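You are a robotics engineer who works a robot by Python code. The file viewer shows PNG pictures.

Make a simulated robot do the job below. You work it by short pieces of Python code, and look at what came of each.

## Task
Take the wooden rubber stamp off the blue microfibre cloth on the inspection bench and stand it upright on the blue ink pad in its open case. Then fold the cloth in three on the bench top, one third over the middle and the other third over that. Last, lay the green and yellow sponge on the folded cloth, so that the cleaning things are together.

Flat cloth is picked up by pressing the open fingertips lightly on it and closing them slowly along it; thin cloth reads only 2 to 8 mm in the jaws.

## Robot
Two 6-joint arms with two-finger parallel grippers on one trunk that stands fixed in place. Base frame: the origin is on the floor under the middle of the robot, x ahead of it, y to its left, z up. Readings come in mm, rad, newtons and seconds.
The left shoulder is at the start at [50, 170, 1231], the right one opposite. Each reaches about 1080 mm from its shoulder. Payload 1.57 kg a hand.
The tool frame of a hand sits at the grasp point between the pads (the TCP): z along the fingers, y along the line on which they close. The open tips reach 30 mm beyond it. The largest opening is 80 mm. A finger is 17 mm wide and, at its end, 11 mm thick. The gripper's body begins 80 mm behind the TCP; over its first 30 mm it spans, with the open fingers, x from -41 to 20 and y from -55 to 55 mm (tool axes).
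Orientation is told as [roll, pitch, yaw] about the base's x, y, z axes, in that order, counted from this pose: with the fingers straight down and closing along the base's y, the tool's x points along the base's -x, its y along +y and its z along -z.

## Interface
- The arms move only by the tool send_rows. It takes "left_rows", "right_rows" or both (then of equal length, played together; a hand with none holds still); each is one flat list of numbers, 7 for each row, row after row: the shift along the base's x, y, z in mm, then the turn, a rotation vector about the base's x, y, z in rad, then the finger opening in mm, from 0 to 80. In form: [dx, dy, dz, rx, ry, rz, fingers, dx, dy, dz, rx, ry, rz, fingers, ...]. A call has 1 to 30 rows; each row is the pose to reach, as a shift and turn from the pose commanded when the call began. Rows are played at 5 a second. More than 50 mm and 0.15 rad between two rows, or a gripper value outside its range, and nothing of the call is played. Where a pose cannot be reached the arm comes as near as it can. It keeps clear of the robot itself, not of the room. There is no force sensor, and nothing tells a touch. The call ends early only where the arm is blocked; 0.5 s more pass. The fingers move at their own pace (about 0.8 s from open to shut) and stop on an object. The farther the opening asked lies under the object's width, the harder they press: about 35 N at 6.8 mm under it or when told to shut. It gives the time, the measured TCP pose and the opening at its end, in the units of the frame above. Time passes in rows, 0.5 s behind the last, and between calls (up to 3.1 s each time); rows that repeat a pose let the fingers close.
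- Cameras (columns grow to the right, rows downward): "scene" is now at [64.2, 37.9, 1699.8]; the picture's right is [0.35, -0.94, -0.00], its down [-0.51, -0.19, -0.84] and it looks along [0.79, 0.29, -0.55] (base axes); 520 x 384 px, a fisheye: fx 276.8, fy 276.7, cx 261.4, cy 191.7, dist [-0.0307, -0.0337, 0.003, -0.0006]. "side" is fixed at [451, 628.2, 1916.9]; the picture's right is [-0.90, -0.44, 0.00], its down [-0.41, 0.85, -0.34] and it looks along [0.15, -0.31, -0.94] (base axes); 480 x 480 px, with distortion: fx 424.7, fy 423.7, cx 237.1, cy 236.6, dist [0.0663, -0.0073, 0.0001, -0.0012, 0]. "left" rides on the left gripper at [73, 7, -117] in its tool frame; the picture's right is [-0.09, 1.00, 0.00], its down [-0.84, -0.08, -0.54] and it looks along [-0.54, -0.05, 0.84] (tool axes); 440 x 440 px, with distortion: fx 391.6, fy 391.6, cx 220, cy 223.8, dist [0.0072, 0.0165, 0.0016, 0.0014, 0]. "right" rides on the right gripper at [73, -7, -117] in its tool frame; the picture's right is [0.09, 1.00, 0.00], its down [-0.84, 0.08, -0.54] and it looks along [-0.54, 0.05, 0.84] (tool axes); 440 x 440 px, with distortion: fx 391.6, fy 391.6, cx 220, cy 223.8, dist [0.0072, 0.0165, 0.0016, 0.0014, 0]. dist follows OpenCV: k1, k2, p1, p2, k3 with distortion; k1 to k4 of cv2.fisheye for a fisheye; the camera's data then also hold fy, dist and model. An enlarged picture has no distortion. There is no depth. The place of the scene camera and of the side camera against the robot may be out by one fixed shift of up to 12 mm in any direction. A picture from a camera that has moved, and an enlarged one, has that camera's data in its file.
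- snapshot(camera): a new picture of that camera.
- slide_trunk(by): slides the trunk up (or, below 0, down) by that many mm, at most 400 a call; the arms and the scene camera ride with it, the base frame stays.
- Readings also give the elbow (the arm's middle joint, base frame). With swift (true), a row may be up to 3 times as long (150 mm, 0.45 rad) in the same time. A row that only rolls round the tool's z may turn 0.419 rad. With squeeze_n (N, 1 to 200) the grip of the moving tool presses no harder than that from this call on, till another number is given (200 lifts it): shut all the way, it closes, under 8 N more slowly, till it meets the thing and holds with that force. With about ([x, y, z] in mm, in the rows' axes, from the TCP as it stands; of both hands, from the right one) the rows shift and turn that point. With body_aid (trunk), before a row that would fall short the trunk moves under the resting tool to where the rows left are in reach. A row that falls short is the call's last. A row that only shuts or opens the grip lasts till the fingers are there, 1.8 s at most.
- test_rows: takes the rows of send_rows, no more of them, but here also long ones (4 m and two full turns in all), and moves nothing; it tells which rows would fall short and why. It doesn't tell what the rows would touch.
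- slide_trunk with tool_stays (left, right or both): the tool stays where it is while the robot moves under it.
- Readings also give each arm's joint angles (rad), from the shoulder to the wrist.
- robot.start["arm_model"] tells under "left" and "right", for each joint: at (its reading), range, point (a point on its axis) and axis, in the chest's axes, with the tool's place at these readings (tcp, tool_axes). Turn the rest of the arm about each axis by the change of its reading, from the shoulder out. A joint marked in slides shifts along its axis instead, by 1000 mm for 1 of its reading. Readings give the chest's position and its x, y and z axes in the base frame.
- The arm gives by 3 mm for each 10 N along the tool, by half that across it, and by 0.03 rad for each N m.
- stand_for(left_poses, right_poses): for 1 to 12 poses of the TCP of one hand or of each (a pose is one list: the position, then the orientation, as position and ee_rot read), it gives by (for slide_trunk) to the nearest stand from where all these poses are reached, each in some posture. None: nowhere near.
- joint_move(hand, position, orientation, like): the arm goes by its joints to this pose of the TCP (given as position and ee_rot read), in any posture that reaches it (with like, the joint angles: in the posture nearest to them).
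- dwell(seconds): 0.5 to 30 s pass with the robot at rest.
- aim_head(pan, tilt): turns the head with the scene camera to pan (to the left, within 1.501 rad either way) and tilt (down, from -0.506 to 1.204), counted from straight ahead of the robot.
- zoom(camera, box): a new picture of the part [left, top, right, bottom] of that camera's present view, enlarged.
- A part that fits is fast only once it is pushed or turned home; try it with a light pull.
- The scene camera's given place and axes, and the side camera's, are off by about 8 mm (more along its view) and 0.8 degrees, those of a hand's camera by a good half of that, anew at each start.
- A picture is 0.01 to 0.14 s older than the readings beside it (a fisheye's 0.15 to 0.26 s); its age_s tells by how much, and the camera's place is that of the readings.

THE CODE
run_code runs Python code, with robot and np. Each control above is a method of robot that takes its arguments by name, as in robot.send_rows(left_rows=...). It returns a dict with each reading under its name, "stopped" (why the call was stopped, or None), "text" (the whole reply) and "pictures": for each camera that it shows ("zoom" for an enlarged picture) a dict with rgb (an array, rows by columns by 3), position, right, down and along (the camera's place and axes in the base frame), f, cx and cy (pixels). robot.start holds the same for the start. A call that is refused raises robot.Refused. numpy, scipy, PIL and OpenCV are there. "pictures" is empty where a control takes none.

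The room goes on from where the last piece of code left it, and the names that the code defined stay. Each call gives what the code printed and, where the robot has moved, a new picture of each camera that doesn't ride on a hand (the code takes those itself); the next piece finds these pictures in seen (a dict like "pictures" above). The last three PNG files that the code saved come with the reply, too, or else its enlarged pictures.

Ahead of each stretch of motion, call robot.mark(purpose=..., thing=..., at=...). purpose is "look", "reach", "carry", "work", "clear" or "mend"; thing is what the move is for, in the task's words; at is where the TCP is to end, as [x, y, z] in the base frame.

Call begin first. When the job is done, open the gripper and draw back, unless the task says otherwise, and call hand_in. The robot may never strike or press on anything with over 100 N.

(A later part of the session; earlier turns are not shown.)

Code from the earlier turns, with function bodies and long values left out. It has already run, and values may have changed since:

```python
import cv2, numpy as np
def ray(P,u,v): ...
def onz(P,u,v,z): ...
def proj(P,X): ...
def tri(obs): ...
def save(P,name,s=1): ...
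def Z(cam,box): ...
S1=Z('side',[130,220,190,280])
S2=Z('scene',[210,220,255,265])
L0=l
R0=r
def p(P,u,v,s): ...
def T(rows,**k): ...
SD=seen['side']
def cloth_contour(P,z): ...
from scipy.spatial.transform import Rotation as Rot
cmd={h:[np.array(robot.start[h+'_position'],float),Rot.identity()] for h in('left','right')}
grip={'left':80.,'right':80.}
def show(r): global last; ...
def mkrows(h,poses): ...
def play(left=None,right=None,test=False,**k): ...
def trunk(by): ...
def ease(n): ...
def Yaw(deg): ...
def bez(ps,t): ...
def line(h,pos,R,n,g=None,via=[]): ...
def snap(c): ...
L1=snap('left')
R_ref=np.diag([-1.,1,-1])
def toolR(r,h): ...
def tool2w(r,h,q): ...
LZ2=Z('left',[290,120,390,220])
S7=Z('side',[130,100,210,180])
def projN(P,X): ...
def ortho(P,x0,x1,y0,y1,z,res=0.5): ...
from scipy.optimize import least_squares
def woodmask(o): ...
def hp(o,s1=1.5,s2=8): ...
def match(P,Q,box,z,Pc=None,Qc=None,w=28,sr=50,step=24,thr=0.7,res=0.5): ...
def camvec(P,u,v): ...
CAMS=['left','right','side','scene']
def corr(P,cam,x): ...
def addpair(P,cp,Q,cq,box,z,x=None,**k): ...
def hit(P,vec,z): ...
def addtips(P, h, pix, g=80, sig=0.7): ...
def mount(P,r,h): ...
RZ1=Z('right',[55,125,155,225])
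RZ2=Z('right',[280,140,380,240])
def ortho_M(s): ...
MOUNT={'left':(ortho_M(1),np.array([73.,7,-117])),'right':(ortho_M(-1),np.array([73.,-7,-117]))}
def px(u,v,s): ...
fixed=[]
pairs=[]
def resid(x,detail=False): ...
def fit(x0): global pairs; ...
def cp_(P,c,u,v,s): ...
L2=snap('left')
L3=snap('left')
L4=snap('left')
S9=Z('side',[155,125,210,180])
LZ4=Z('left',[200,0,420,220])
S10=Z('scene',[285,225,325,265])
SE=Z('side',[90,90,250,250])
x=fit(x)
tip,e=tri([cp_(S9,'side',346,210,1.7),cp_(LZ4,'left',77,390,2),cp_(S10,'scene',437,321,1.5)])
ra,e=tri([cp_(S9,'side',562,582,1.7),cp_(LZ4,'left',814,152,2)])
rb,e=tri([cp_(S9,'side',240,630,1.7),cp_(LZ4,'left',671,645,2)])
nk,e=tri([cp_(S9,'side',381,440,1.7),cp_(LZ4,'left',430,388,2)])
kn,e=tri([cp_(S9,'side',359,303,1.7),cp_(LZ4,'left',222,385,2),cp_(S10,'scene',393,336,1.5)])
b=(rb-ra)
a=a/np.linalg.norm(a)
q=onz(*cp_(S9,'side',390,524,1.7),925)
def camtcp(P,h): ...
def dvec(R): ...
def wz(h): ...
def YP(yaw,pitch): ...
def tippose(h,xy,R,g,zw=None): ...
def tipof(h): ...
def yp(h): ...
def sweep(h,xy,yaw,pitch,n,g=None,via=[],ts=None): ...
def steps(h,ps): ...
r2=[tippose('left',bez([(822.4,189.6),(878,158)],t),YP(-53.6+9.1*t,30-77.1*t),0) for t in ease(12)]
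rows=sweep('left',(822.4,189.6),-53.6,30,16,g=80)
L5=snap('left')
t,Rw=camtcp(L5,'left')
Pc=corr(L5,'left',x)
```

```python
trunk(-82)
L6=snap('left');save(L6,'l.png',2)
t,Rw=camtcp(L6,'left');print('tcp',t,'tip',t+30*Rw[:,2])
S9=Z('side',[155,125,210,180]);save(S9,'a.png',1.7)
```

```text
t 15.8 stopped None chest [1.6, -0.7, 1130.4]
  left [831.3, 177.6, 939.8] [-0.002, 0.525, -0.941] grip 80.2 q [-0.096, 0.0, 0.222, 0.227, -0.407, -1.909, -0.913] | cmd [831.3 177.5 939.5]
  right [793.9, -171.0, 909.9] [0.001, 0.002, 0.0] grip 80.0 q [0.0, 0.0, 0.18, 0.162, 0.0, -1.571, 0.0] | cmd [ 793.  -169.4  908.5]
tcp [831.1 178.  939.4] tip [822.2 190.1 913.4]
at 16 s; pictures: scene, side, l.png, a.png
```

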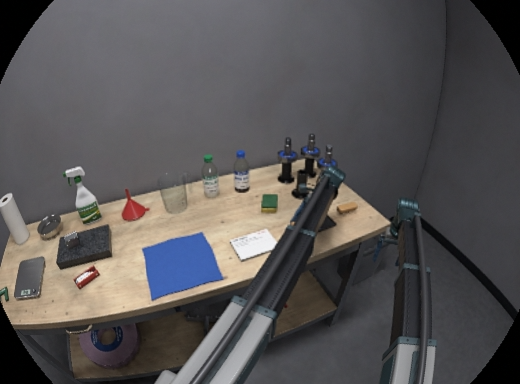

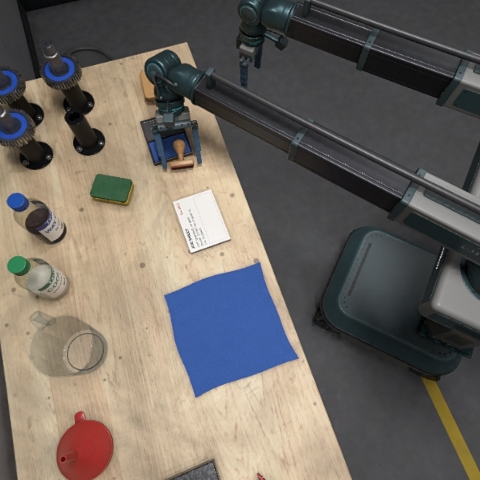

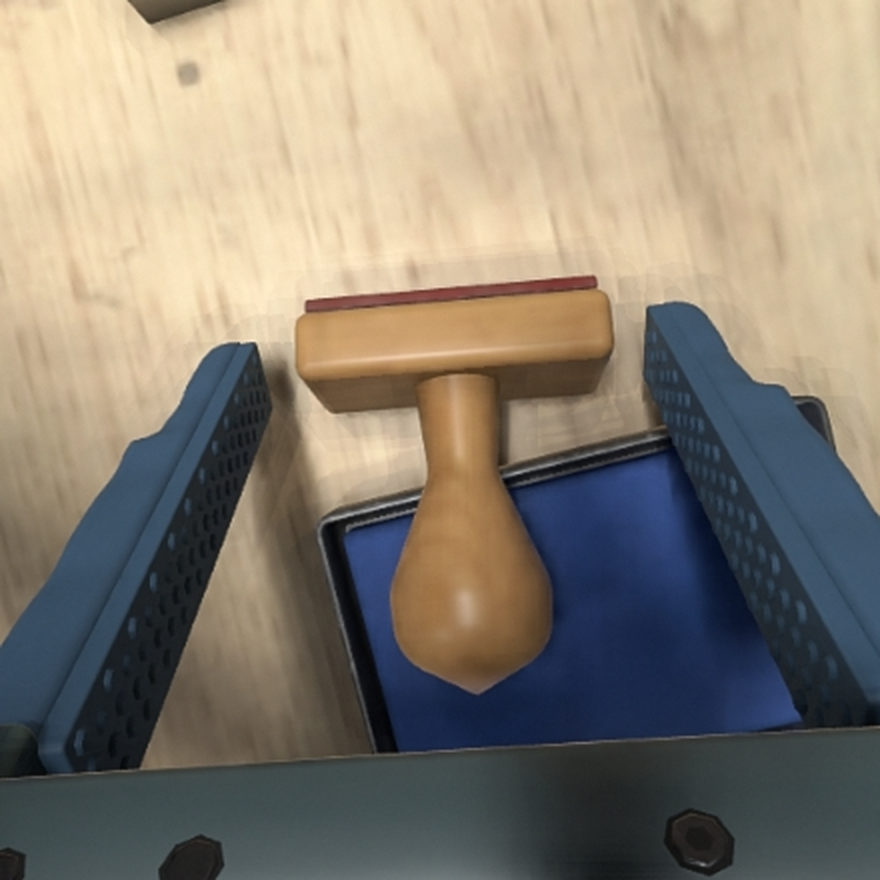

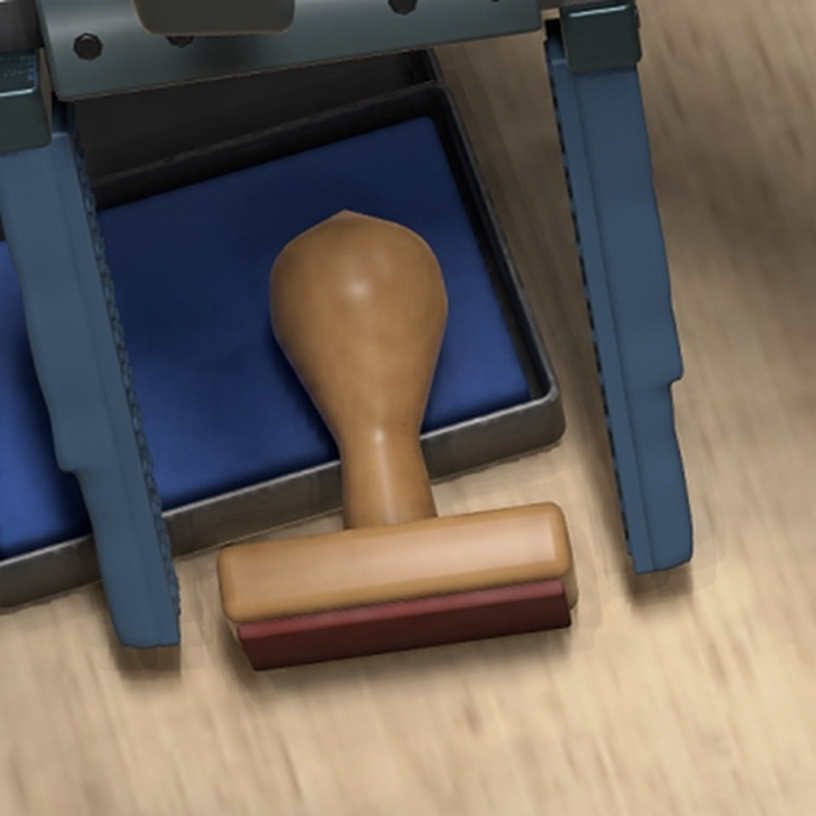

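```python
pos,R=cmd['left']
r=play(left=[(pos,R,0)])
L7=snap('left');save(L7,'l.png',2)
S9=Z('side',[155,125,210,180]);save(S9,'a.png',1.7)
t,Rw=camtcp(L7,'left');print('tcp',t,'tip',t+30*Rw[:,2])
```

```text
t 17.1 stopped None chest [1.7, -0.7, 1130.4]
  left [831.3, 177.7, 939.6] [-0.003, 0.521, -0.939] grip 60.8 q [-0.096, 0.0, 0.222, 0.227, -0.405, -1.909, -0.913] | cmd [831.3 177.5 939.5]
  right [794.0, -171.1, 909.8] [0.001, 0.002, 0.0] grip 80.0 q [0.0, 0.0, 0.18, 0.162, 0.0, -1.571, 0.0] | cmd [ 793.  -169.4  908.5]
tcp [830.3 177.3 940.5] tip [821.4 189.4 914.5]
at 17 s; pictures: scene, side, l.png, a.png
```

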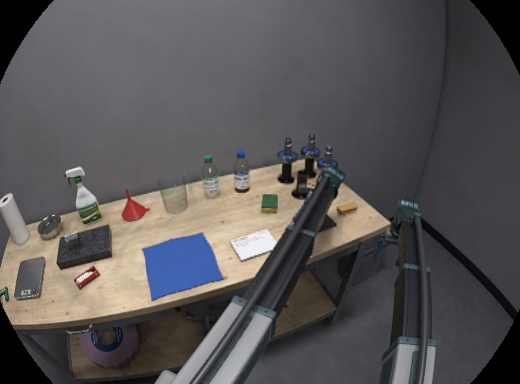

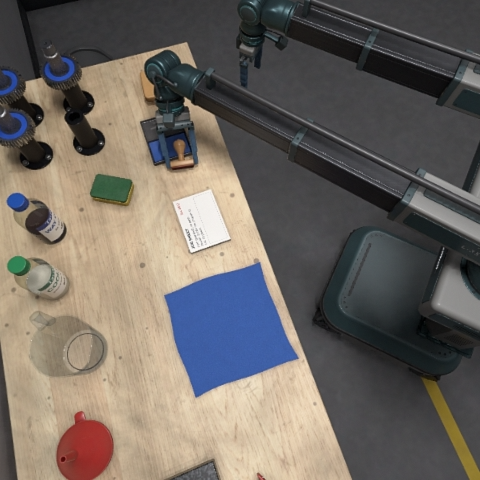

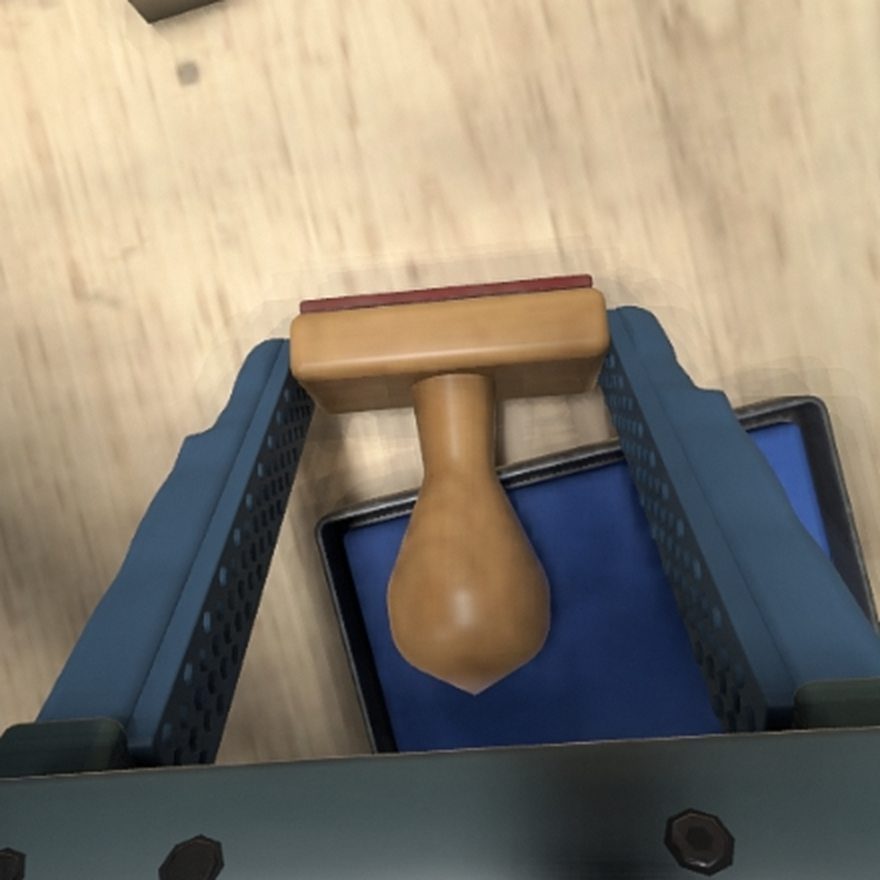

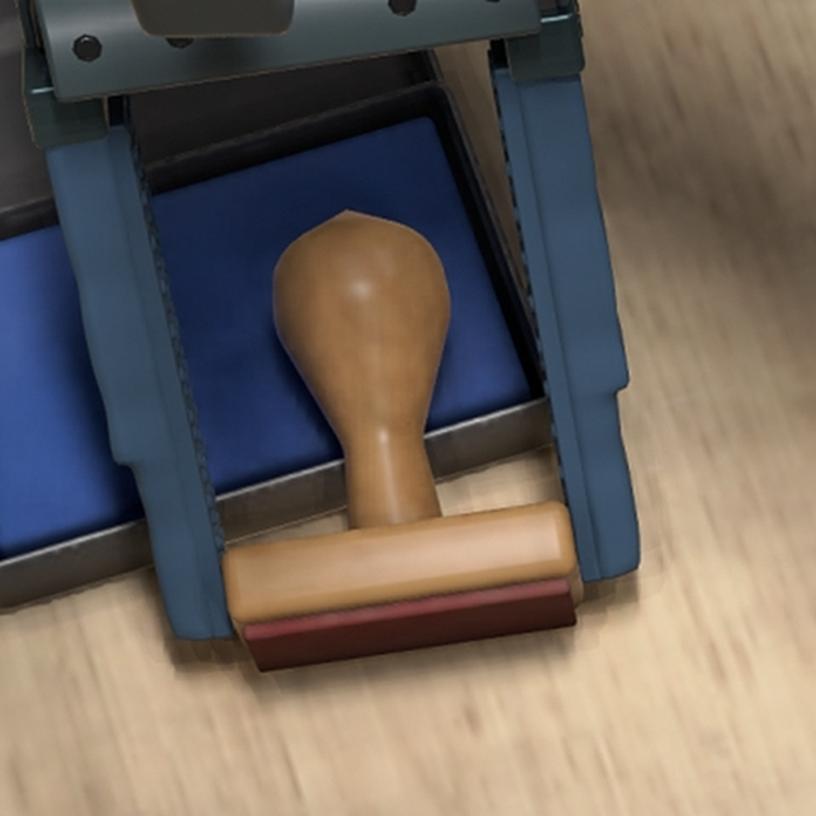

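```python
robot.mark(purpose='mend',thing='wooden rubber stamp',at=[862,174,940])
trunk(52)
L8=snap('left');save(L8,'l.png',2)
```

```text
t 18.3 stopped None chest [2.7, -0.4, 1182.5]
  left [831.4, 178.4, 990.1] [-0.006, 0.525, -0.94] grip 60.8 q [-0.096, 0.0, 0.222, 0.227, -0.407, -1.913, -0.915] | cmd [831.3 177.5 991.5]
  right [793.3, -169.8, 960.3] [0.001, 0.002, 0.0] grip 80.0 q [0.0, 0.0, 0.18, 0.162, 0.0, -1.571, 0.0] | cmd [ 793.  -169.4  960.5]
at 18 s; pictures: scene, side, l.png
```

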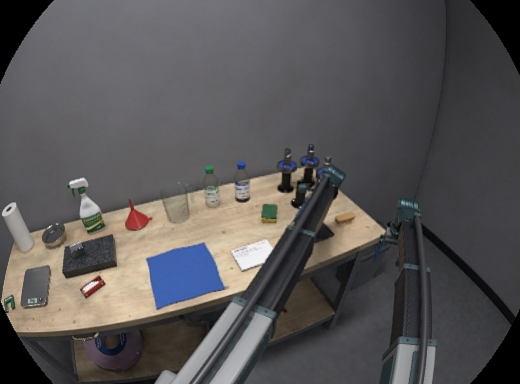

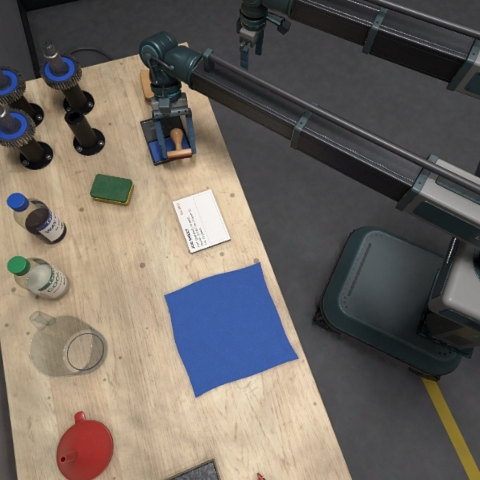

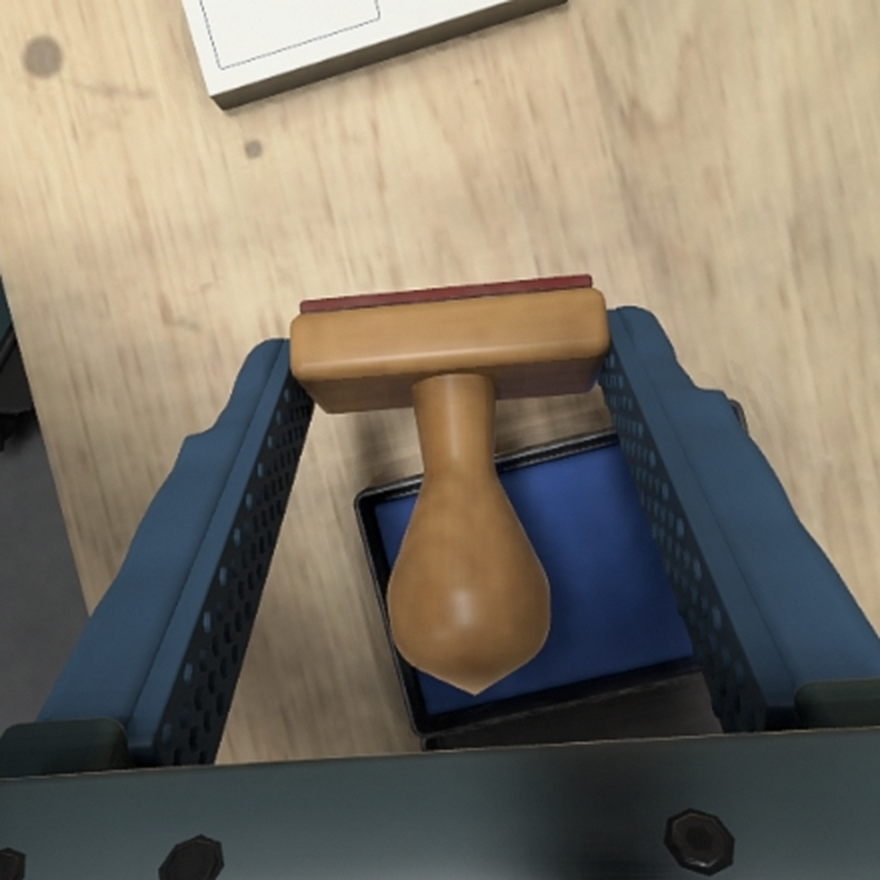

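```python
t0=tipof('left')[:2]
rows=[tippose('left',t0+(np.array([879.5,157.5])-t0)*(3*t**2-2*t**3)**1.5,YP(-53.6+9.1*t,30-77.1*t),0) for t in ease(15)]
print(steps('left',rows));print([round(q[0][2]+30*dvec(q[1])[2]) for q in rows])
r=play(left=rows)
L9=snap('left');save(L9,'l.png',2)
t,Rw=camtcp(L9,'left');print('tcp',t,'tip',t+30*Rw[:,2],Rot.from_matrix(Rw@R_ref).as_euler('ZYX',degrees=True))
S9=Z('side',[120,95,200,175]);save(S9,'a.png',1.7)
```

```text
(np.float64(11.56654426974868), 0.11598290988551062)
[959, 952, 945, 939, 934, 932, 933, 937, 945, 955, 966, 979, 991, 1002, 1012]
t 21.7 stopped None chest [2.2, -0.1, 1182.5]
  left [863.6, 173.5, 1029.9] [-0.003, -0.824, -0.774] grip 60.8 q [0.166, 0.0, 0.152, 0.155, 0.717, -1.122, -1.11] | cmd [ 863.8  172.9 1032.2]
  right [793.0, -169.5, 960.7] [0.001, 0.002, 0.0] grip 80.0 q [0.0, 0.0, 0.18, 0.162, 0.0, -1.571, 0.0] | cmd [ 793.  -169.4  960.5]
tcp [ 862.6  173.9 1033.3] tip [ 878.4  158.5 1012.9] [-44.1 -47.2  -0.2]
at 22 s; pictures: scene, side, l.png, a.png
```

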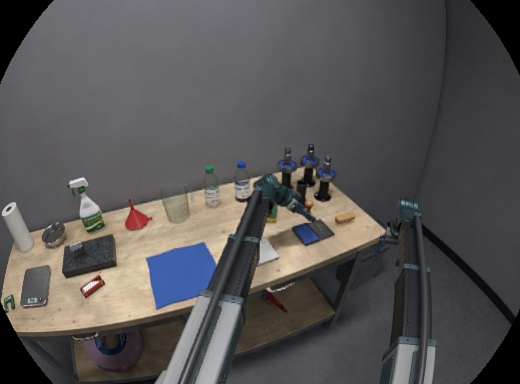

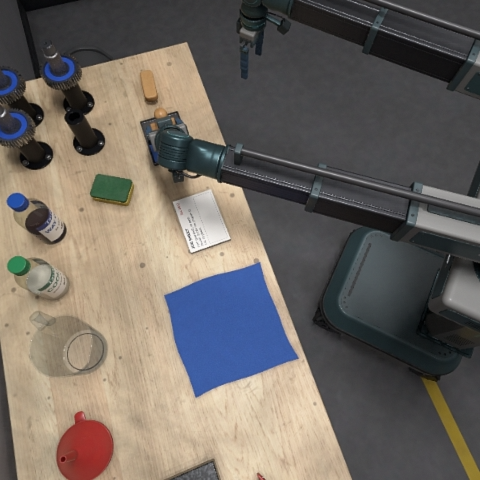

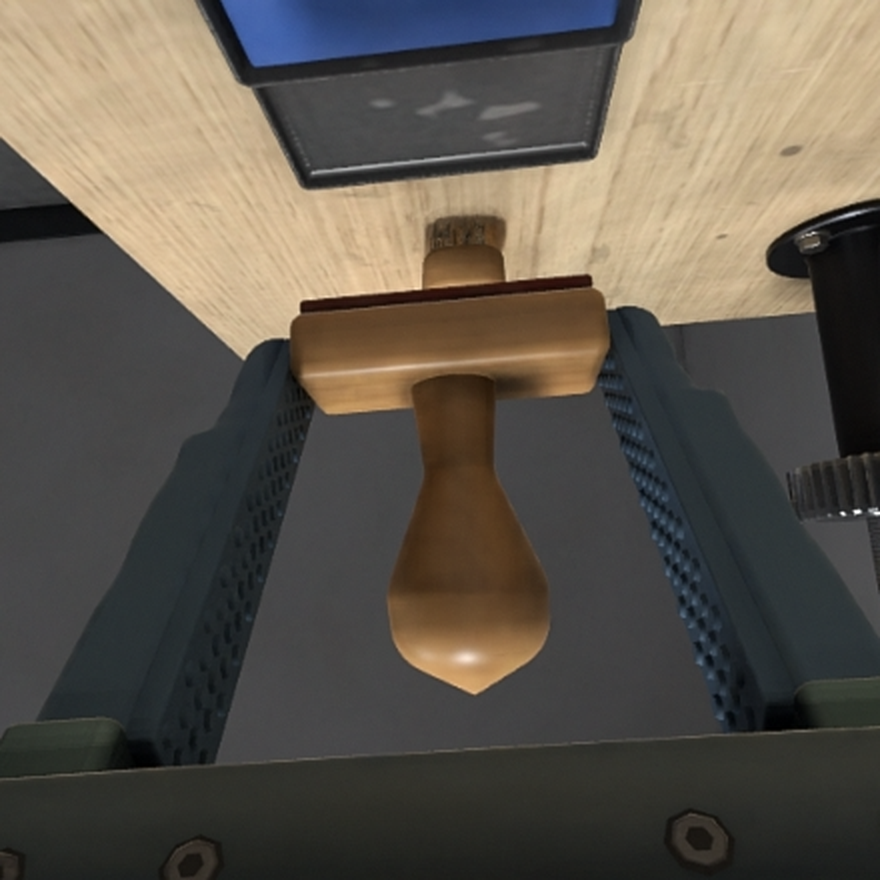

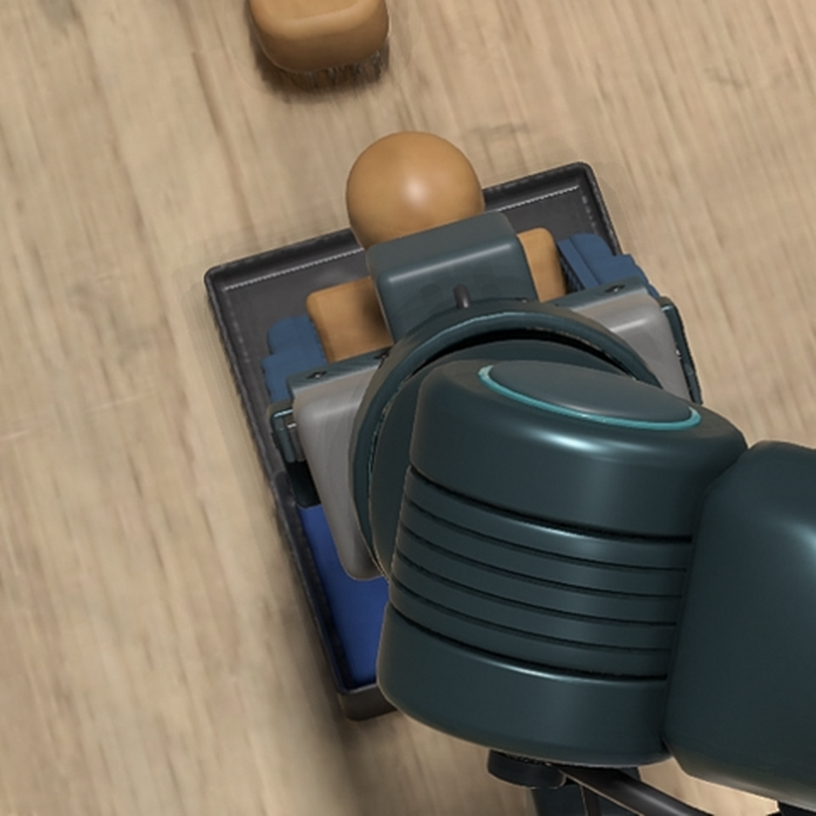

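```python
trunk(-91)
L10=snap('left');save(L10,'l.png',2)
t,Rw=camtcp(L10,'left');print('tcp',t,'tip',t+30*Rw[:,2],Rot.from_matrix(Rw@R_ref).as_euler('ZYX',degrees=True))
LZ=Z('left',[130,100,330,220]);save(LZ,'a.png',2)
S10=Z('scene',[285,190,345,250]);save(S10,'c.png',1.5)
```

```text
t 23.3 stopped None chest [1.3, 0.4, 1092.6]
  left [863.8, 172.2, 943.9] [-0.002, -0.834, -0.77] grip 60.8 q [0.166, 0.0, 0.152, 0.155, 0.728, -1.119, -1.112] | cmd [863.8 172.9 941.2]
  right [792.7, -171.5, 871.2] [0.001, 0.0, 0.0] grip 80.0 q [0.0, 0.0, 0.18, 0.162, 0.0, -1.571, 0.0] | cmd [ 793.  -169.4  869.5]
tcp [862.7 173.5 944.9] tip [878.5 157.9 924.8] [-44.2 -47.7  -0.2]
at 23 s; pictures: scene, side, l.png, a.png, c.png
```

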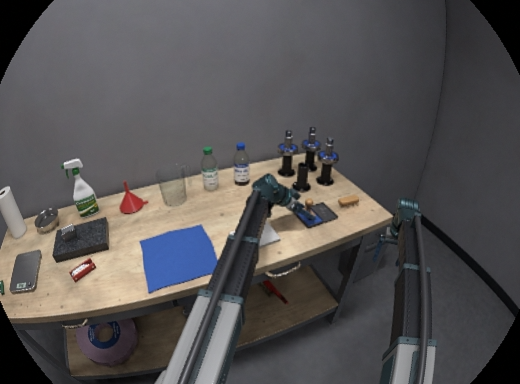

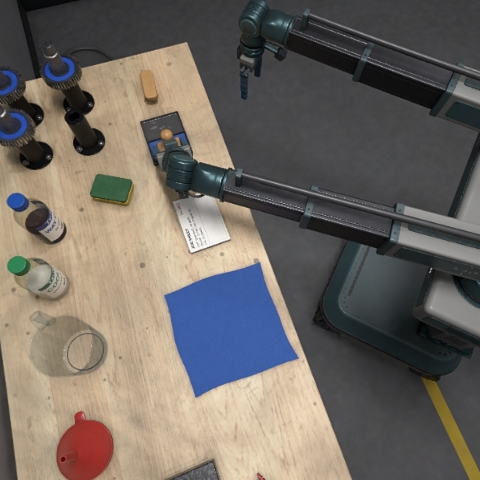

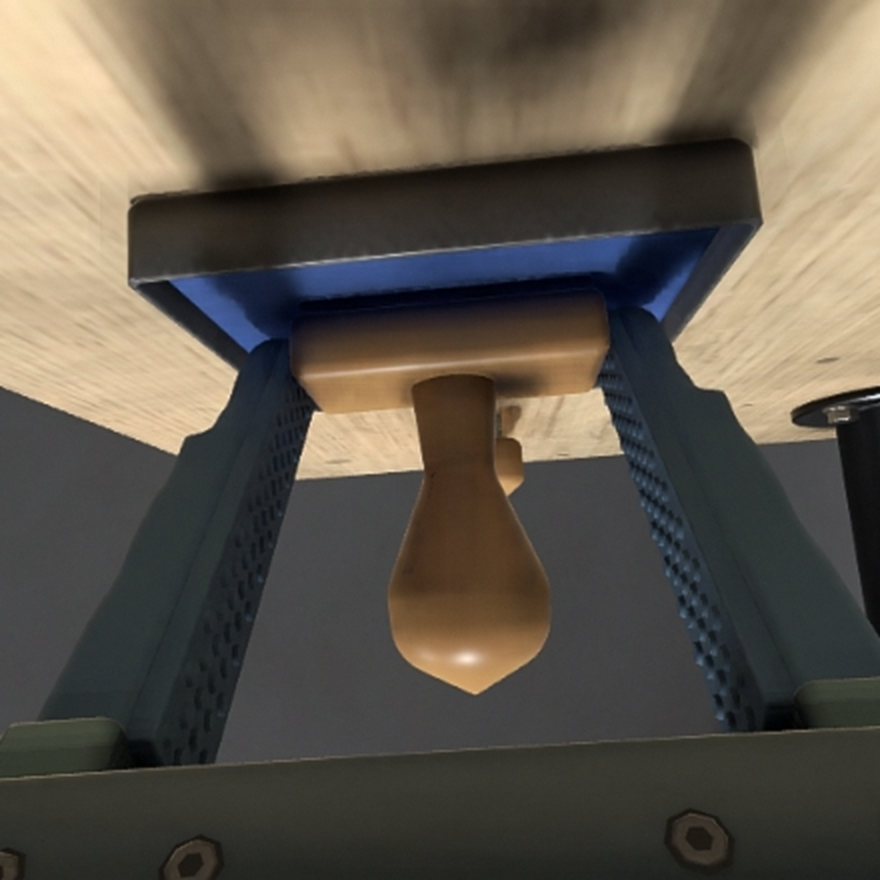

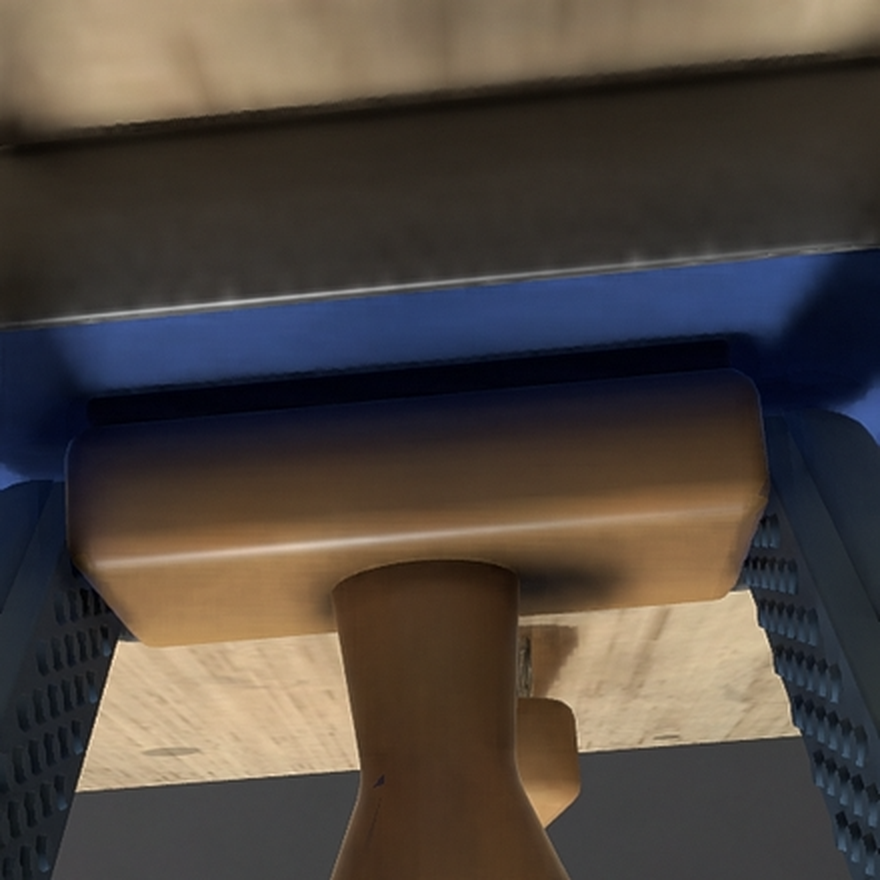

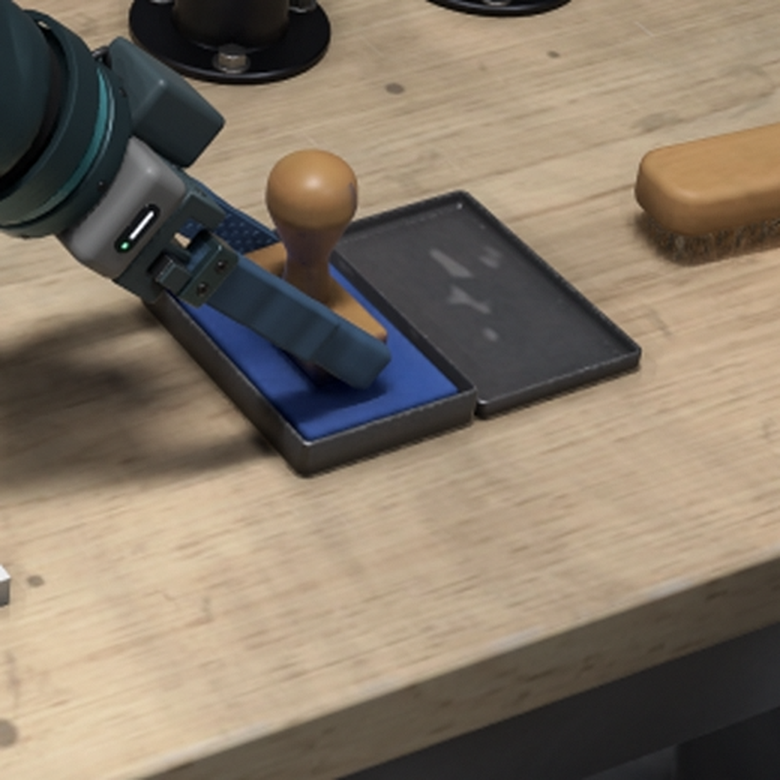

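```python
robot.mark(purpose='clear',thing='wooden rubber stamp',at=[864,173,1041])
pos,R=cmd['left']
r=play(left=[(pos,R,72)])
L11=snap('left')
t,Rw=camtcp(L11,'left');print('tcp',t,'tip',t+30*Rw[:,2])
trunk(100)
L12=snap('left');save(L12,'l.png',2)
S10=Z('scene',[285,200,345,260]);save(S10,'c.png',1.5)
S5=Z('side',[150,250,310,410])
C,c=cloth_contour(corr(S5,'side',x),901)
ap=cv2.approxPolyDP(C[:,:2].astype(np.float32).reshape(-1,1,2),20,True)[:,0]
print(ap,[np.linalg.norm(ap[i]-ap[i-1]) for i in range(len(ap))],cv2.contourArea(C[:,:2].astype(np.float32))**.5)
```

```text
t 24.1 stopped None chest [2.3, 1.0, 1091.4]
  left [864.5, 173.5, 940.8] [-0.001, -0.825, -0.778] grip 71.9 q [0.166, 0.0, 0.152, 0.155, 0.719, -1.126, -1.115] | cmd [863.8 172.9 941.2]
  right [793.3, -170.7, 870.8] [0.001, 0.002, 0.0] grip 80.0 q [0.0, 0.0, 0.18, 0.162, 0.0, -1.571, 0.0] | cmd [ 793.  -169.4  869.5]
tcp [862.8 174.  941.5] tip [878.5 158.6 921.1]
t 25.6 stopped None chest [2.2, 0.5, 1191.7]
  left [864.7, 173.0, 1040.9] [-0.001, -0.822, -0.778] grip 71.9 q [0.166, 0.0, 0.152, 0.155, 0.719, -1.126, -1.114] | cmd [ 863.8  172.9 1041.2]
  right [792.7, -171.5, 970.9] [0.001, 0.002, 0.0] grip 80.0 q [0.0, 0.0, 0.18, 0.162, 0.0, -1.571, 0.0] | cmd [ 793.  -169.4  969.5]
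[[522.8 339.2]
 [692.1 515.3]
 [515.9 681.6]
 [346.8 504.7]] [np.float32(241.5679), np.float32(244.318), np.float32(242.29622), np.float32(244.79863)] 242.7357675483398
at 26 s; pictures: scene, side, l.png, c.png
```

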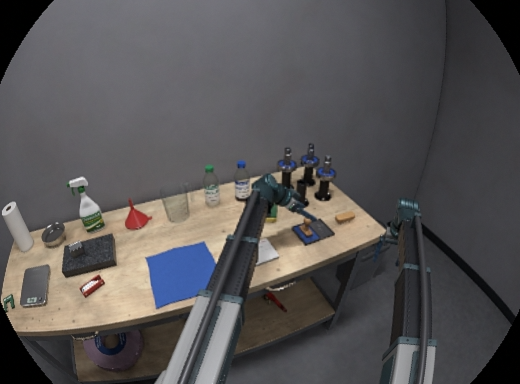

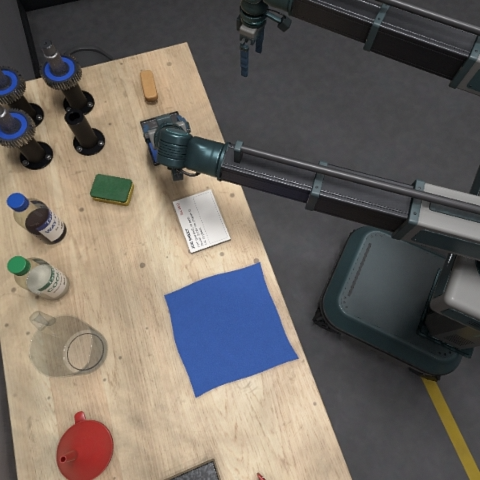

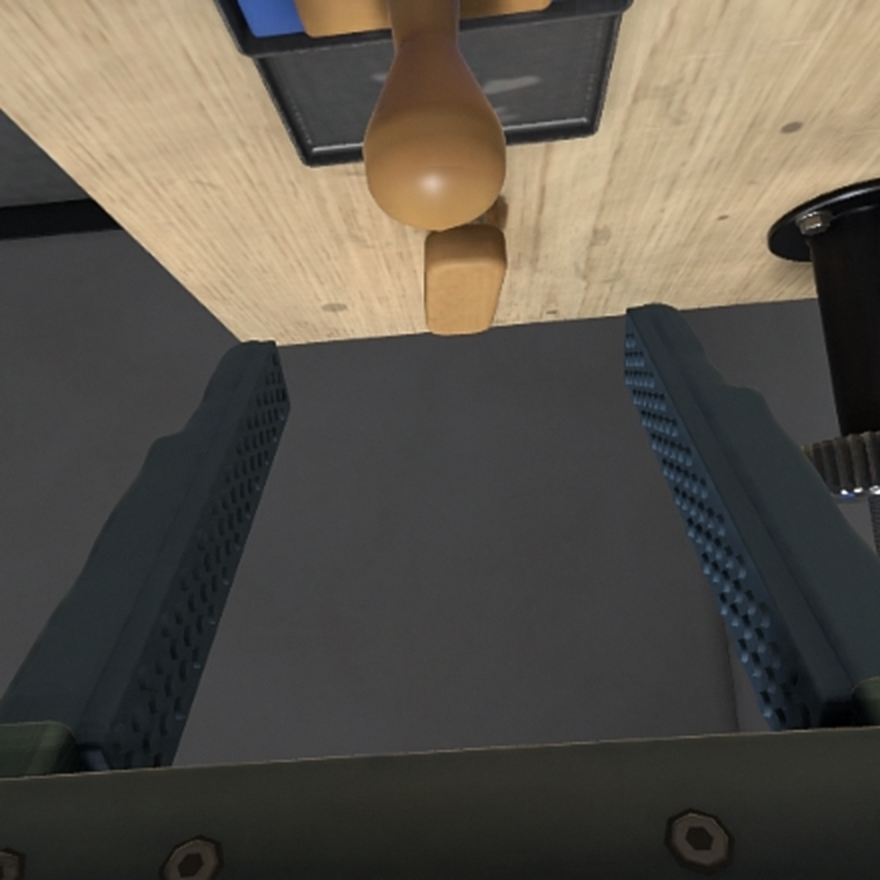

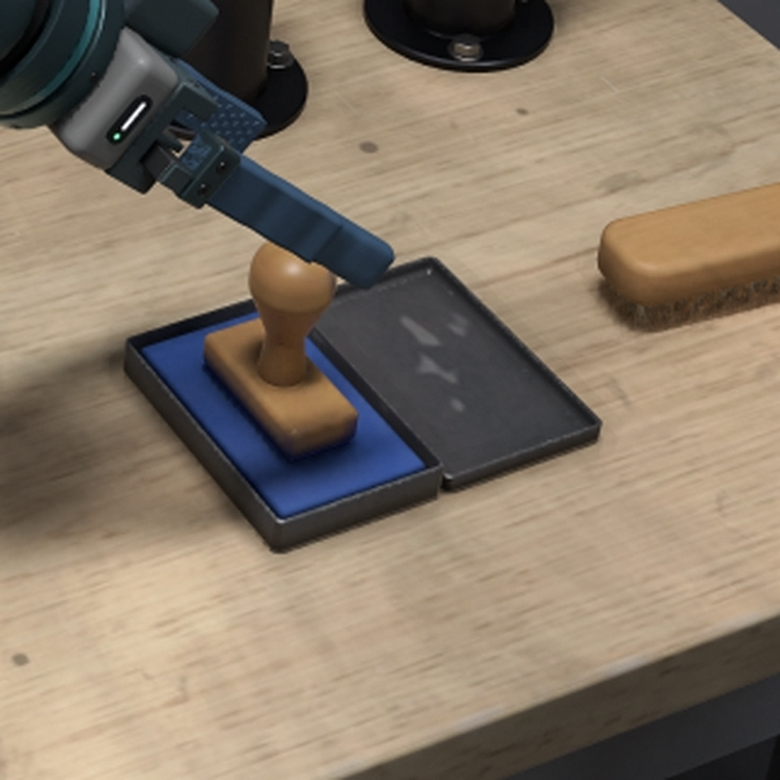

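```python
SF=Z('side',[60,40,260,240])
for P in (L5,L6,L8):
    addpair(P,'left',SE,'side',(700,1000,50,400),898,x=x,sr=12)
    addpair(P,'left',L0,'left',(700,1000,50,400),898,x=x,sr=12)
for P in (L9,L12):
    addpair(P,'left',SF,'side',(880,1150,-150,300),898,x=x,sr=14,thr=0.6,step=16)
x=fit(x)
print('knob orig',tri([cp_(S1,'side',320,318,1.5),cp_(S2,'scene',378,321,1.5),cp_(L1,'left',494,509,2),cp_(L2,'left',459,435,2)]))
print('knob now',tri([cp_(S10,'scene',292,277,1.5),cp_(L12,'left',434,168,2),cp_(L11,'left',469,605,2)]))
C,c=cloth_contour(corr(S5,'side',x),x[24]+2)
ap=cv2.approxPolyDP(C[:,:2].astype(np.float32).reshape(-1,1,2),20,True)[:,0];print(ap)
O=np.array([522.8,339.2]);th=np.radians(46.3);U=np.array([np.cos(th),np.sin(th)]);V=np.array([-U[1],U[0]])
def uv(X): X=np.asarray(X)[...,:2]-O;return np.stack([X@U,X@V],-1)
def xy(u,v): return O+u*U+v*V
Q=uv(C)
for v in range(0,250,15):
    k=np.abs(Q[:,1]-v)<1.0;k2=np.abs(Q[:,0]-v)<1.0
    print(v,'near/far u',(np.round(Q[k,0].min(),1),np.round(Q[k,0].max(),1)) if k.any() else None,' right/left v',(np.round(Q[k2,1].min(),1),np.round(Q[k2,1].max(),1)) if k2.any() else None)
print('bench edge',[uv(onz(corr(SD,'side',x),*q,x[24])) for q in [(262,245),(352,478)]])
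S11=Z('scene',[140,270,200,320]);save(S11,'a.png',2)
```

```text
left side 68
left left 17
left side 23
left left 8
left side 52
left left 15
left side 247
left side 319
left side 33 mean [ 0.3 -0.4] med abs [0.1 0.1]
left scene 41 mean [0.2 0.2] med abs [0.2 0.2]
side scene 45 mean [-0.1  0.7] med abs [0. 0.]
left side 41 mean [-0.3 -1.3] med abs [0.1 0.2]
left scene 13 mean [ 0.2 -1.2] med abs [0.3 0.2]
side scene 92 mean [-0.2  0.1] med abs [0.1 0.1]
right side 3 mean [-0.1  0.1] med abs [0.2 0.1]
left side 22 mean [-0.9 -0.7] med abs [0.1 0.1]
left left 29 mean [-0.7  0.7] med abs [0.1 0. ]
left side 44 mean [-0.2 -0.7] med abs [0.1 0.1]
left side 68 mean [1.1 0. ] med abs [0.3 0.1]
left left 17 mean [0.7 0.6] med abs [0.2 0.1]
left side 23 mean [1.1 1.2] med abs [0.1 0.1]
left left 8 mean [1.  1.8] med abs [0.1 0. ]
left side 52 mean [0.1 0.5] med abs [0.1 0.1]
left left 14 mean [-0.   1.1] med abs [0.2 0.2]
left side 247 mean [-1.   1.8] med abs [0.1 0.1]
left side 319 mean [-0.4  1.8] med abs [0.1 0.1]
left [ -1.    1.2  -5.9   0.3 -11.    6. ] +- [0.3 0.2 0.3 0.4 0.6 0.4]
right [ -1.7  -2.6  -2.2 -11.8   3.7  -1.1] +- [0.7 0.5 0.6 2.9 3.9 2.9]
side [ 4.5  7.1 -4.9 -0.8  2.  -9.3] +- [0.9 1.  1.6 0.8 0.8 0.7]
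scene [ -3.2   4.5 -11.   -8.8  -3.1  -7.3] +- [1.1 0.9 1.5 0.7 0.9 0.4]
bench 902.0762590795945 +- 0.29972290735980744
[array([13.4, -0.8]), array([11.8, -3.4]), array([-13.6,   0.6]), array([-11.8,  -9.1]), array([0.7, 1.1]), array([-0.1, -0.4]), array([ 0.3, -0.9]), array([-1.4, -0.6])]
knob orig (array([751.3, 429.4, 963.1]), [0.6180780316568547, 0.5032012506554151, 0.5124234362451182, 0.324045830560103])
knob now (array([882.2, 157. , 977.5]), [7.366214645693493, 3.1284693704520783, 4.643870015239065])
[[520.4 340. ]
 [691.3 516.5]
 [514.6 684.3]
 [344.  506.9]]
0 near/far u (np.float64(53.0), np.float64(244.6))  right/left v (np.float64(1.7), np.float64(245.3))
15 near/far u (np.float64(0.1), np.float64(244.8))  right/left v (np.float64(1.8), np.float64(244.4))
30 near/far u (np.float64(2.2), np.float64(244.4))  right/left v (np.float64(1.8), np.float64(243.8))
45 near/far u (np.float64(3.8), np.float64(245.1))  right/left v (np.float64(1.9), np.float64(243.6))
60 near/far u (np.float64(4.7), np.float64(246.0))  right/left v (np.float64(0.8), np.float64(243.7))
75 near/far u (np.float64(4.9), np.float64(248.1))  right/left v (np.float64(-1.0), np.float64(243.8))
90 near/far u (np.float64(4.5), np.float64(250.2))  right/left v (np.float64(-2.8), np.float64(244.3))
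105 near/far u (np.float64(4.0), np.float64(251.6))  right/left v (np.float64(-4.6), np.float64(244.1))
120 near/far u (np.float64(3.8), np.float64(252.2))  right/left v (np.float64(-5.4), np.float64(243.5))
135 near/far u (np.float64(3.5), np.float64(252.0))  right/left v (np.float64(-6.1), np.float64(242.4))
150 near/far u (np.float64(3.9), np.float64(250.7))  right/left v (np.float64(-5.6), np.float64(241.1))
165 near/far u (np.float64(4.7), np.float64(249.0))  right/left v (np.float64(-5.0), np.float64(240.2))
180 near/far u (np.float64(5.1), np.float64(246.9))  right/left v (np.float64(-3.6), np.float64(239.6))
195 near/far u (np.float64(4.4), np.float64(245.9))  right/left v (np.float64(-2.2), np.float64(239.9))
210 near/far u (np.float64(3.0), np.float64(245.1))  right/left v (np.float64(-0.6), np.float64(240.8))
225 near/far u (np.float64(0.9), np.float64(244.7))  right/left v (np.float64(0.2), np.float64(242.2))
240 near/far u (np.float64(-1.9), np.float64(244.2))  right/left v (np.float64(0.5), np.float64(244.3))
bench edge [array([-23.3, -39.1]), array([-14.3, 500.6])]
at 26 s; pictures: a.png
```

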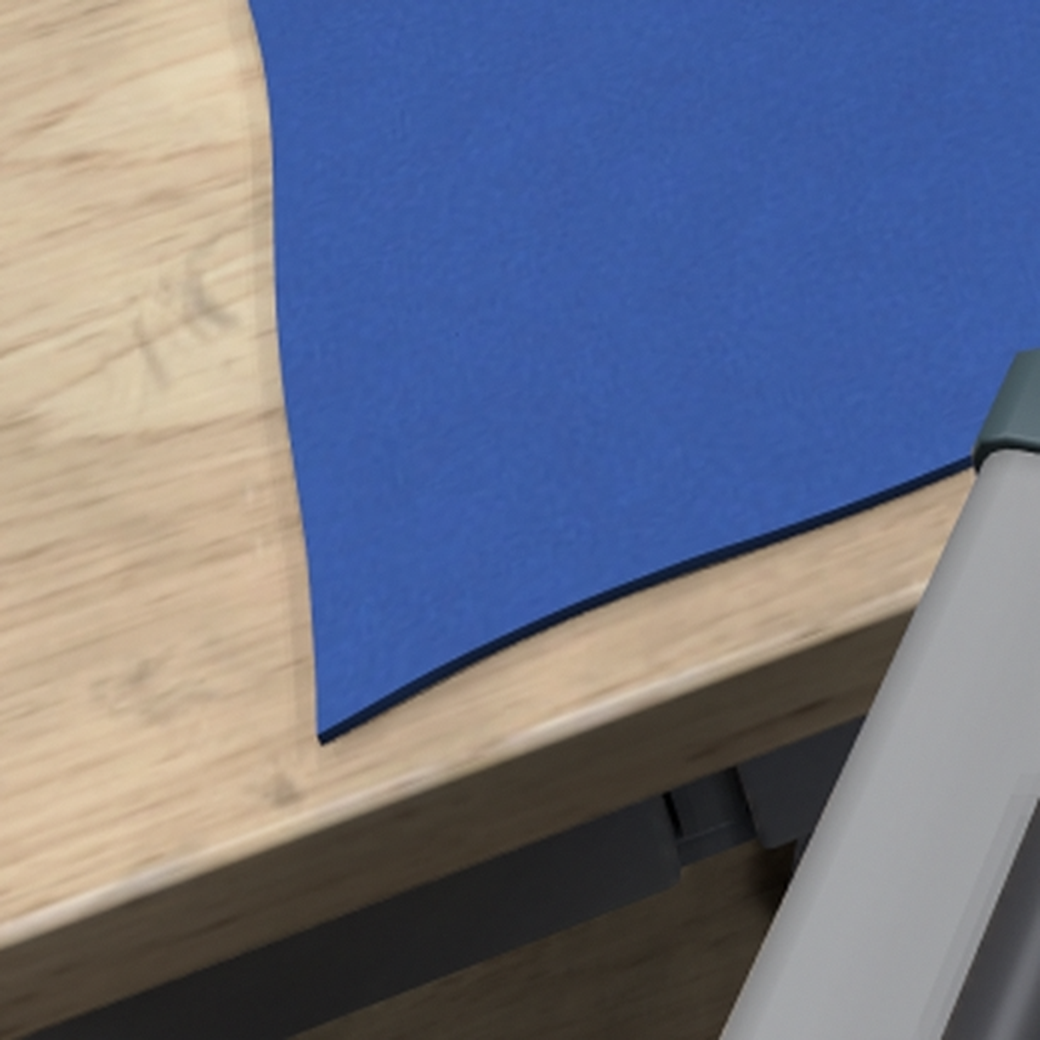

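```python
def key(P,c): return (c,)+tuple(np.round(P['position'],1))+tuple(np.round(P['along'],4))
def addtips2():
    global fixed
    fixed=[]
    hw=8.1;yy=40.4
    addtips(LZt1,'left',[((hw,-yy,30),px(183,270,1.5)),((-hw,-yy,30),px(239,490,1.5))],sig=3)
    addtips(LZ2,'left',[((hw,yy,30),px(220,217,1.5)),((-hw,yy,30),px(209,460,1.5))],sig=3)
    addtips(RZ1,'right',[((hw,-yy,30),px(474,207,1.5)),((-hw,-yy,30),px(484,440,1.5))],sig=3)
    addtips(RZ2,'right',[((hw,yy,30),px(270,221,1.5)),((-hw,yy,30),px(215,440,1.5))],sig=3)
LZt1=fixed[0][0];addtips2()
PICS={}
def corr2(P,c,X):
    Q=corr(P,c,X)
    k=key(P,c)
    if k in PICS and 25+6*PICS[k]+6<=len(X):
        e=X[25+6*PICS[k]:25+6*PICS[k]+6]
        M=Rot.from_rotvec(e[3:]/1000).as_matrix()@np.array([Q['right'],Q['down'],Q['along']]).T
        Q['position']=Q['position']+e[:3];Q['right'],Q['down'],Q['along']=M.T
    return Q
def resid2(X,detail=False):
    zb=X[24];res=[]
    for i,c in enumerate(CAMS):
        sp,sr=(3,5) if i<2 else (10,10)
        res.append(X[6*i:6*i+3]/sp);res.append(X[6*i+3:6*i+6]/sr)
    e=X[25:].reshape(-1,6);res.append((e[:,:3]/0.6).ravel());res.append((e[:,3:]/1.5).ravel())
    for P,c,Xw,uv_,s in fixed: res.append((projN(corr(P,c,X),Xw)-uv_)/s)
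    cache={}
    def g(P,c):
        k=key(P,c)
        if k not in cache: cache[k]=corr2(P,c,X)
        return cache[k]
    for (P,cp,Q,cq,a,b) in pairs:
        st=max(1,len(a)//40)
        d=(hit(g(P,cp),a[::st],zb)-hit(g(Q,cq),b[::st],zb))[:,:2]
        if detail: print(cp,cq,len(d),'rms',np.round(np.sqrt((d**2).mean()),2),end=' | ')
        d=d/0.3;res.append((np.sign(d)*np.sqrt(2*(np.sqrt(1+d*d)-1))).ravel())
    return np.concatenate(res)
def fit2(X):
    for (P,cp,Q,cq,a,b) in pairs:
        for p_,c_ in((P,cp),(Q,cq)):
            if c_!='side' and key(p_,c_) not in PICS: PICS[key(p_,c_)]=len(PICS)
    X=np.r_[X,np.zeros(25+6*len(PICS)-len(X))]
    s=least_squares(resid2,X,x_scale=1.0,max_nfev=15)
    sd=np.sqrt(np.diag(np.linalg.inv(s.jac.T@s.jac)))
    resid2(s.x,True);print()
    for i,c in enumerate(CAMS):print(c,s.x[6*i:6*i+6],'+-',sd[6*i:6*i+6])
    print('bench',s.x[24],'+-',sd[24])
    print([np.round(projN(corr(P,c,s.x),Xw)-uv_,1) for P,c,Xw,uv_,_ in fixed])
    print('pic err rms',np.sqrt((s.x[25:].reshape(-1,6)**2).mean(0)))
    return s.x
x=fit2(x)
def cp_(P,c,u,v,s): return p(corr2(P,c,x),u,v,s)
print('knob orig',tri([cp_(S1,'side',320,318,1.5),cp_(S2,'scene',378,321,1.5),cp_(L1,'left',494,509,2),cp_(L2,'left',459,435,2)]))
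print('pad D',tri([cp_(S7,'side',486,295,1.5),cp_(L4,'left',311,86,2),cp_(L0,'left',272,479,2),cp_(L9,'left',256,68,2)]))
```

```text
left side 33 rms 0.17 | left scene 41 rms 0.2 | side scene 45 rms 0.06 | left side 41 rms 0.21 | left scene 13 rms 0.4 | side scene 46 rms 0.15 | right side 3 rms 0.22 | left side 22 rms 0.07 | left left 29 rms 0.14 | left side 44 rms 0.08 | left side 68 rms 0.11 | left left 17 rms 0.26 | left side 23 rms 0.23 | left left 8 rms 0.14 | left side 52 rms 0.11 | left left 14 rms 0.32 | left side 42 rms 0.09 | left side 46 rms 0.08 | 
left [-1.2  0.6 -3.3  0.1 -9.4  5.1] +- [0.2 0.2 0.4 0.8 1.1 0.9]
right [-1.9 -1.2 -3.6 -4.   5.1 -2. ] +- [0.7 0.6 0.6 3.2 3.9 2.8]
side [  3.9   6.3   1.6  -1.1   1.5 -10.3] +- [1.2 1.2 1.7 1.  1.1 1.1]
scene [-2.   6.8 -5.1 -8.5 -4.2 -7.7] +- [1.4 1.  1.6 1.3 1.6 1.3]
bench 900.4842748354592 +- 0.4286939560910058
[array([2.3, 1.3]), array([1.7, 0.9]), array([-2.4,  1.7]), array([-1.6, -5.7]), array([0.4, 1.1]), array([-0.9, -1.2]), array([0.4, 0.3]), array([-0.9, -0.2])]
pic err rms [0.3 0.4 0.6 0.9 0.5 1.1]
knob orig (array([752.1, 429.1, 961.4]), [0.4829196197631232, 0.6658840760039693, 0.2839880782976031, 0.3907580003058353])
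pad D (array([864.7, 101.9, 913.8]), [0.6986497584744094, 0.26351332162824226, 0.8842804735850687, 1.4397157625246804])
at 26 s; pictures: none, as the robot has not moved
```

```python
C,c=cloth_contour(corr(S5,'side',x),903)
ap=cv2.approxPolyDP(C[:,:2].astype(np.float32).reshape(-1,1,2),20,True)[:,0];print(ap,uv(ap))
C0=uv(C)
YAW=46.3
def two(ul,vl,ur,vr,pitch,g): return tippose('left',xy(ul,vl),YP(YAW,pitch),g),tippose('right',xy(ur,vr),YP(YAW,pitch),g)
rl=sweep('left',xy(9,209),YAW,0,20,g=40); rr=sweep('right',xy(9,34),YAW,0,20,g=40)
print(steps('left',rl),steps('right',rr))
play(left=rl,right=rr,test=True)
for name,seq in [('inward',[(9,191,9,52,0,0)]),('inward more',[(9,183,9,60,0,0)]),('over',[(9,191,9,52,0,0),(150,191,150,52,-0,0)]),('over tilt',[(9,191,9,52,0,0),(80,191,80,52,23,0)]),('over tilt2',[(9,191,9,52,0,0),(80,191,80,52,23,0),(120,191,120,52,23,0)]),('far',[(236,209,236,34,-13,0),(236,191,236,52,-13,0),(150,191,150,52,-45,0)]),('far2',[(236,191,236,52,-13,0),(90,191,90,52,-20,0)])]:
    ps=[two(*s) for s in seq];print(name,end=' ')
    play(left=[rl[4],rl[9],rl[14],rl[-1]]+[a for a,b in ps],right=[rr[4],rr[9],rr[14],rr[-1]]+[b for a,b in ps],test=True)
```

```text
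[[522.2 339.4]
 [692.  515.2]
 [516.1 682. ]
 [346.4 505.3]] [[ -0.3   0.6]
 [244.2  -0.8]
 [243.2 241.7]
 [ -1.8 242.3]]
(np.float64(37.01808090968629), 0.11444143815695375) (np.float64(39.1721473169372), 0.05180536783102739)
TEST every row is in reach
inward TEST every row is in reach
inward more TEST every row is in reach
over TEST every row is in reach
over tilt TEST left hand would fall short: row 6 (row 6: the arm can't take that pose from this posture; short by 85.0 mm and 0.436 rad; another posture of the arm reaches the last pose; with body_aid the robot looks for a place from which the rows are in reach)
right hand would fall short: row 6 (row 6: the arm can't take that pose from this posture; short by 85.0 mm and 0.419 rad; no clear posture reaches the last pose from here; with body_aid the robot looks for a place from which the rows are in reach)
over tilt2 TEST left hand would fall short: row 6 (row 6: the arm can't take that pose from this posture; short by 85.0 mm and 0.436 rad; another posture of the arm reaches the last pose; with body_aid the robot looks for a place from which the rows are in reach)
right hand would fall short: row 6, 7 (row 6: the arm can't take that pose from this posture; short by 85.0 mm and 0.419 rad; no clear posture reaches the last pose from here; with body_aid the robot looks for a place from which the rows are in reach)
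far TEST left hand would fall short: row 5, 7 (row 5: the arm can't take that pose from this posture; short by 187.0 mm and 0.227 rad; another posture of the arm reaches the last pose; with body_aid the robot looks for a place from which the rows are in reach)
right hand would fall short: row 5, 7 (row 5: the arm can't take that pose from this posture; short by 187.0 mm and 0.209 rad; no clear posture reaches the last pose from here; with body_aid the robot looks for a place from which the rows are in reach)
far2 TEST left hand would fall short: row 5 (row 5: the arm can't take that pose from this posture; short by 188.0 mm and 0.227 rad; another posture of the arm reaches the last pose; with body_aid the robot looks for a place from which the rows are in reach)
right hand would fall short: row 5 (row 5: the arm can't take that pose from this posture; short by 188.0 mm and 0.209 rad; no clear posture reaches the last pose from here; with body_aid the robot looks for a place from which the rows are in reach)
at 26 s; pictures: scene, side
```

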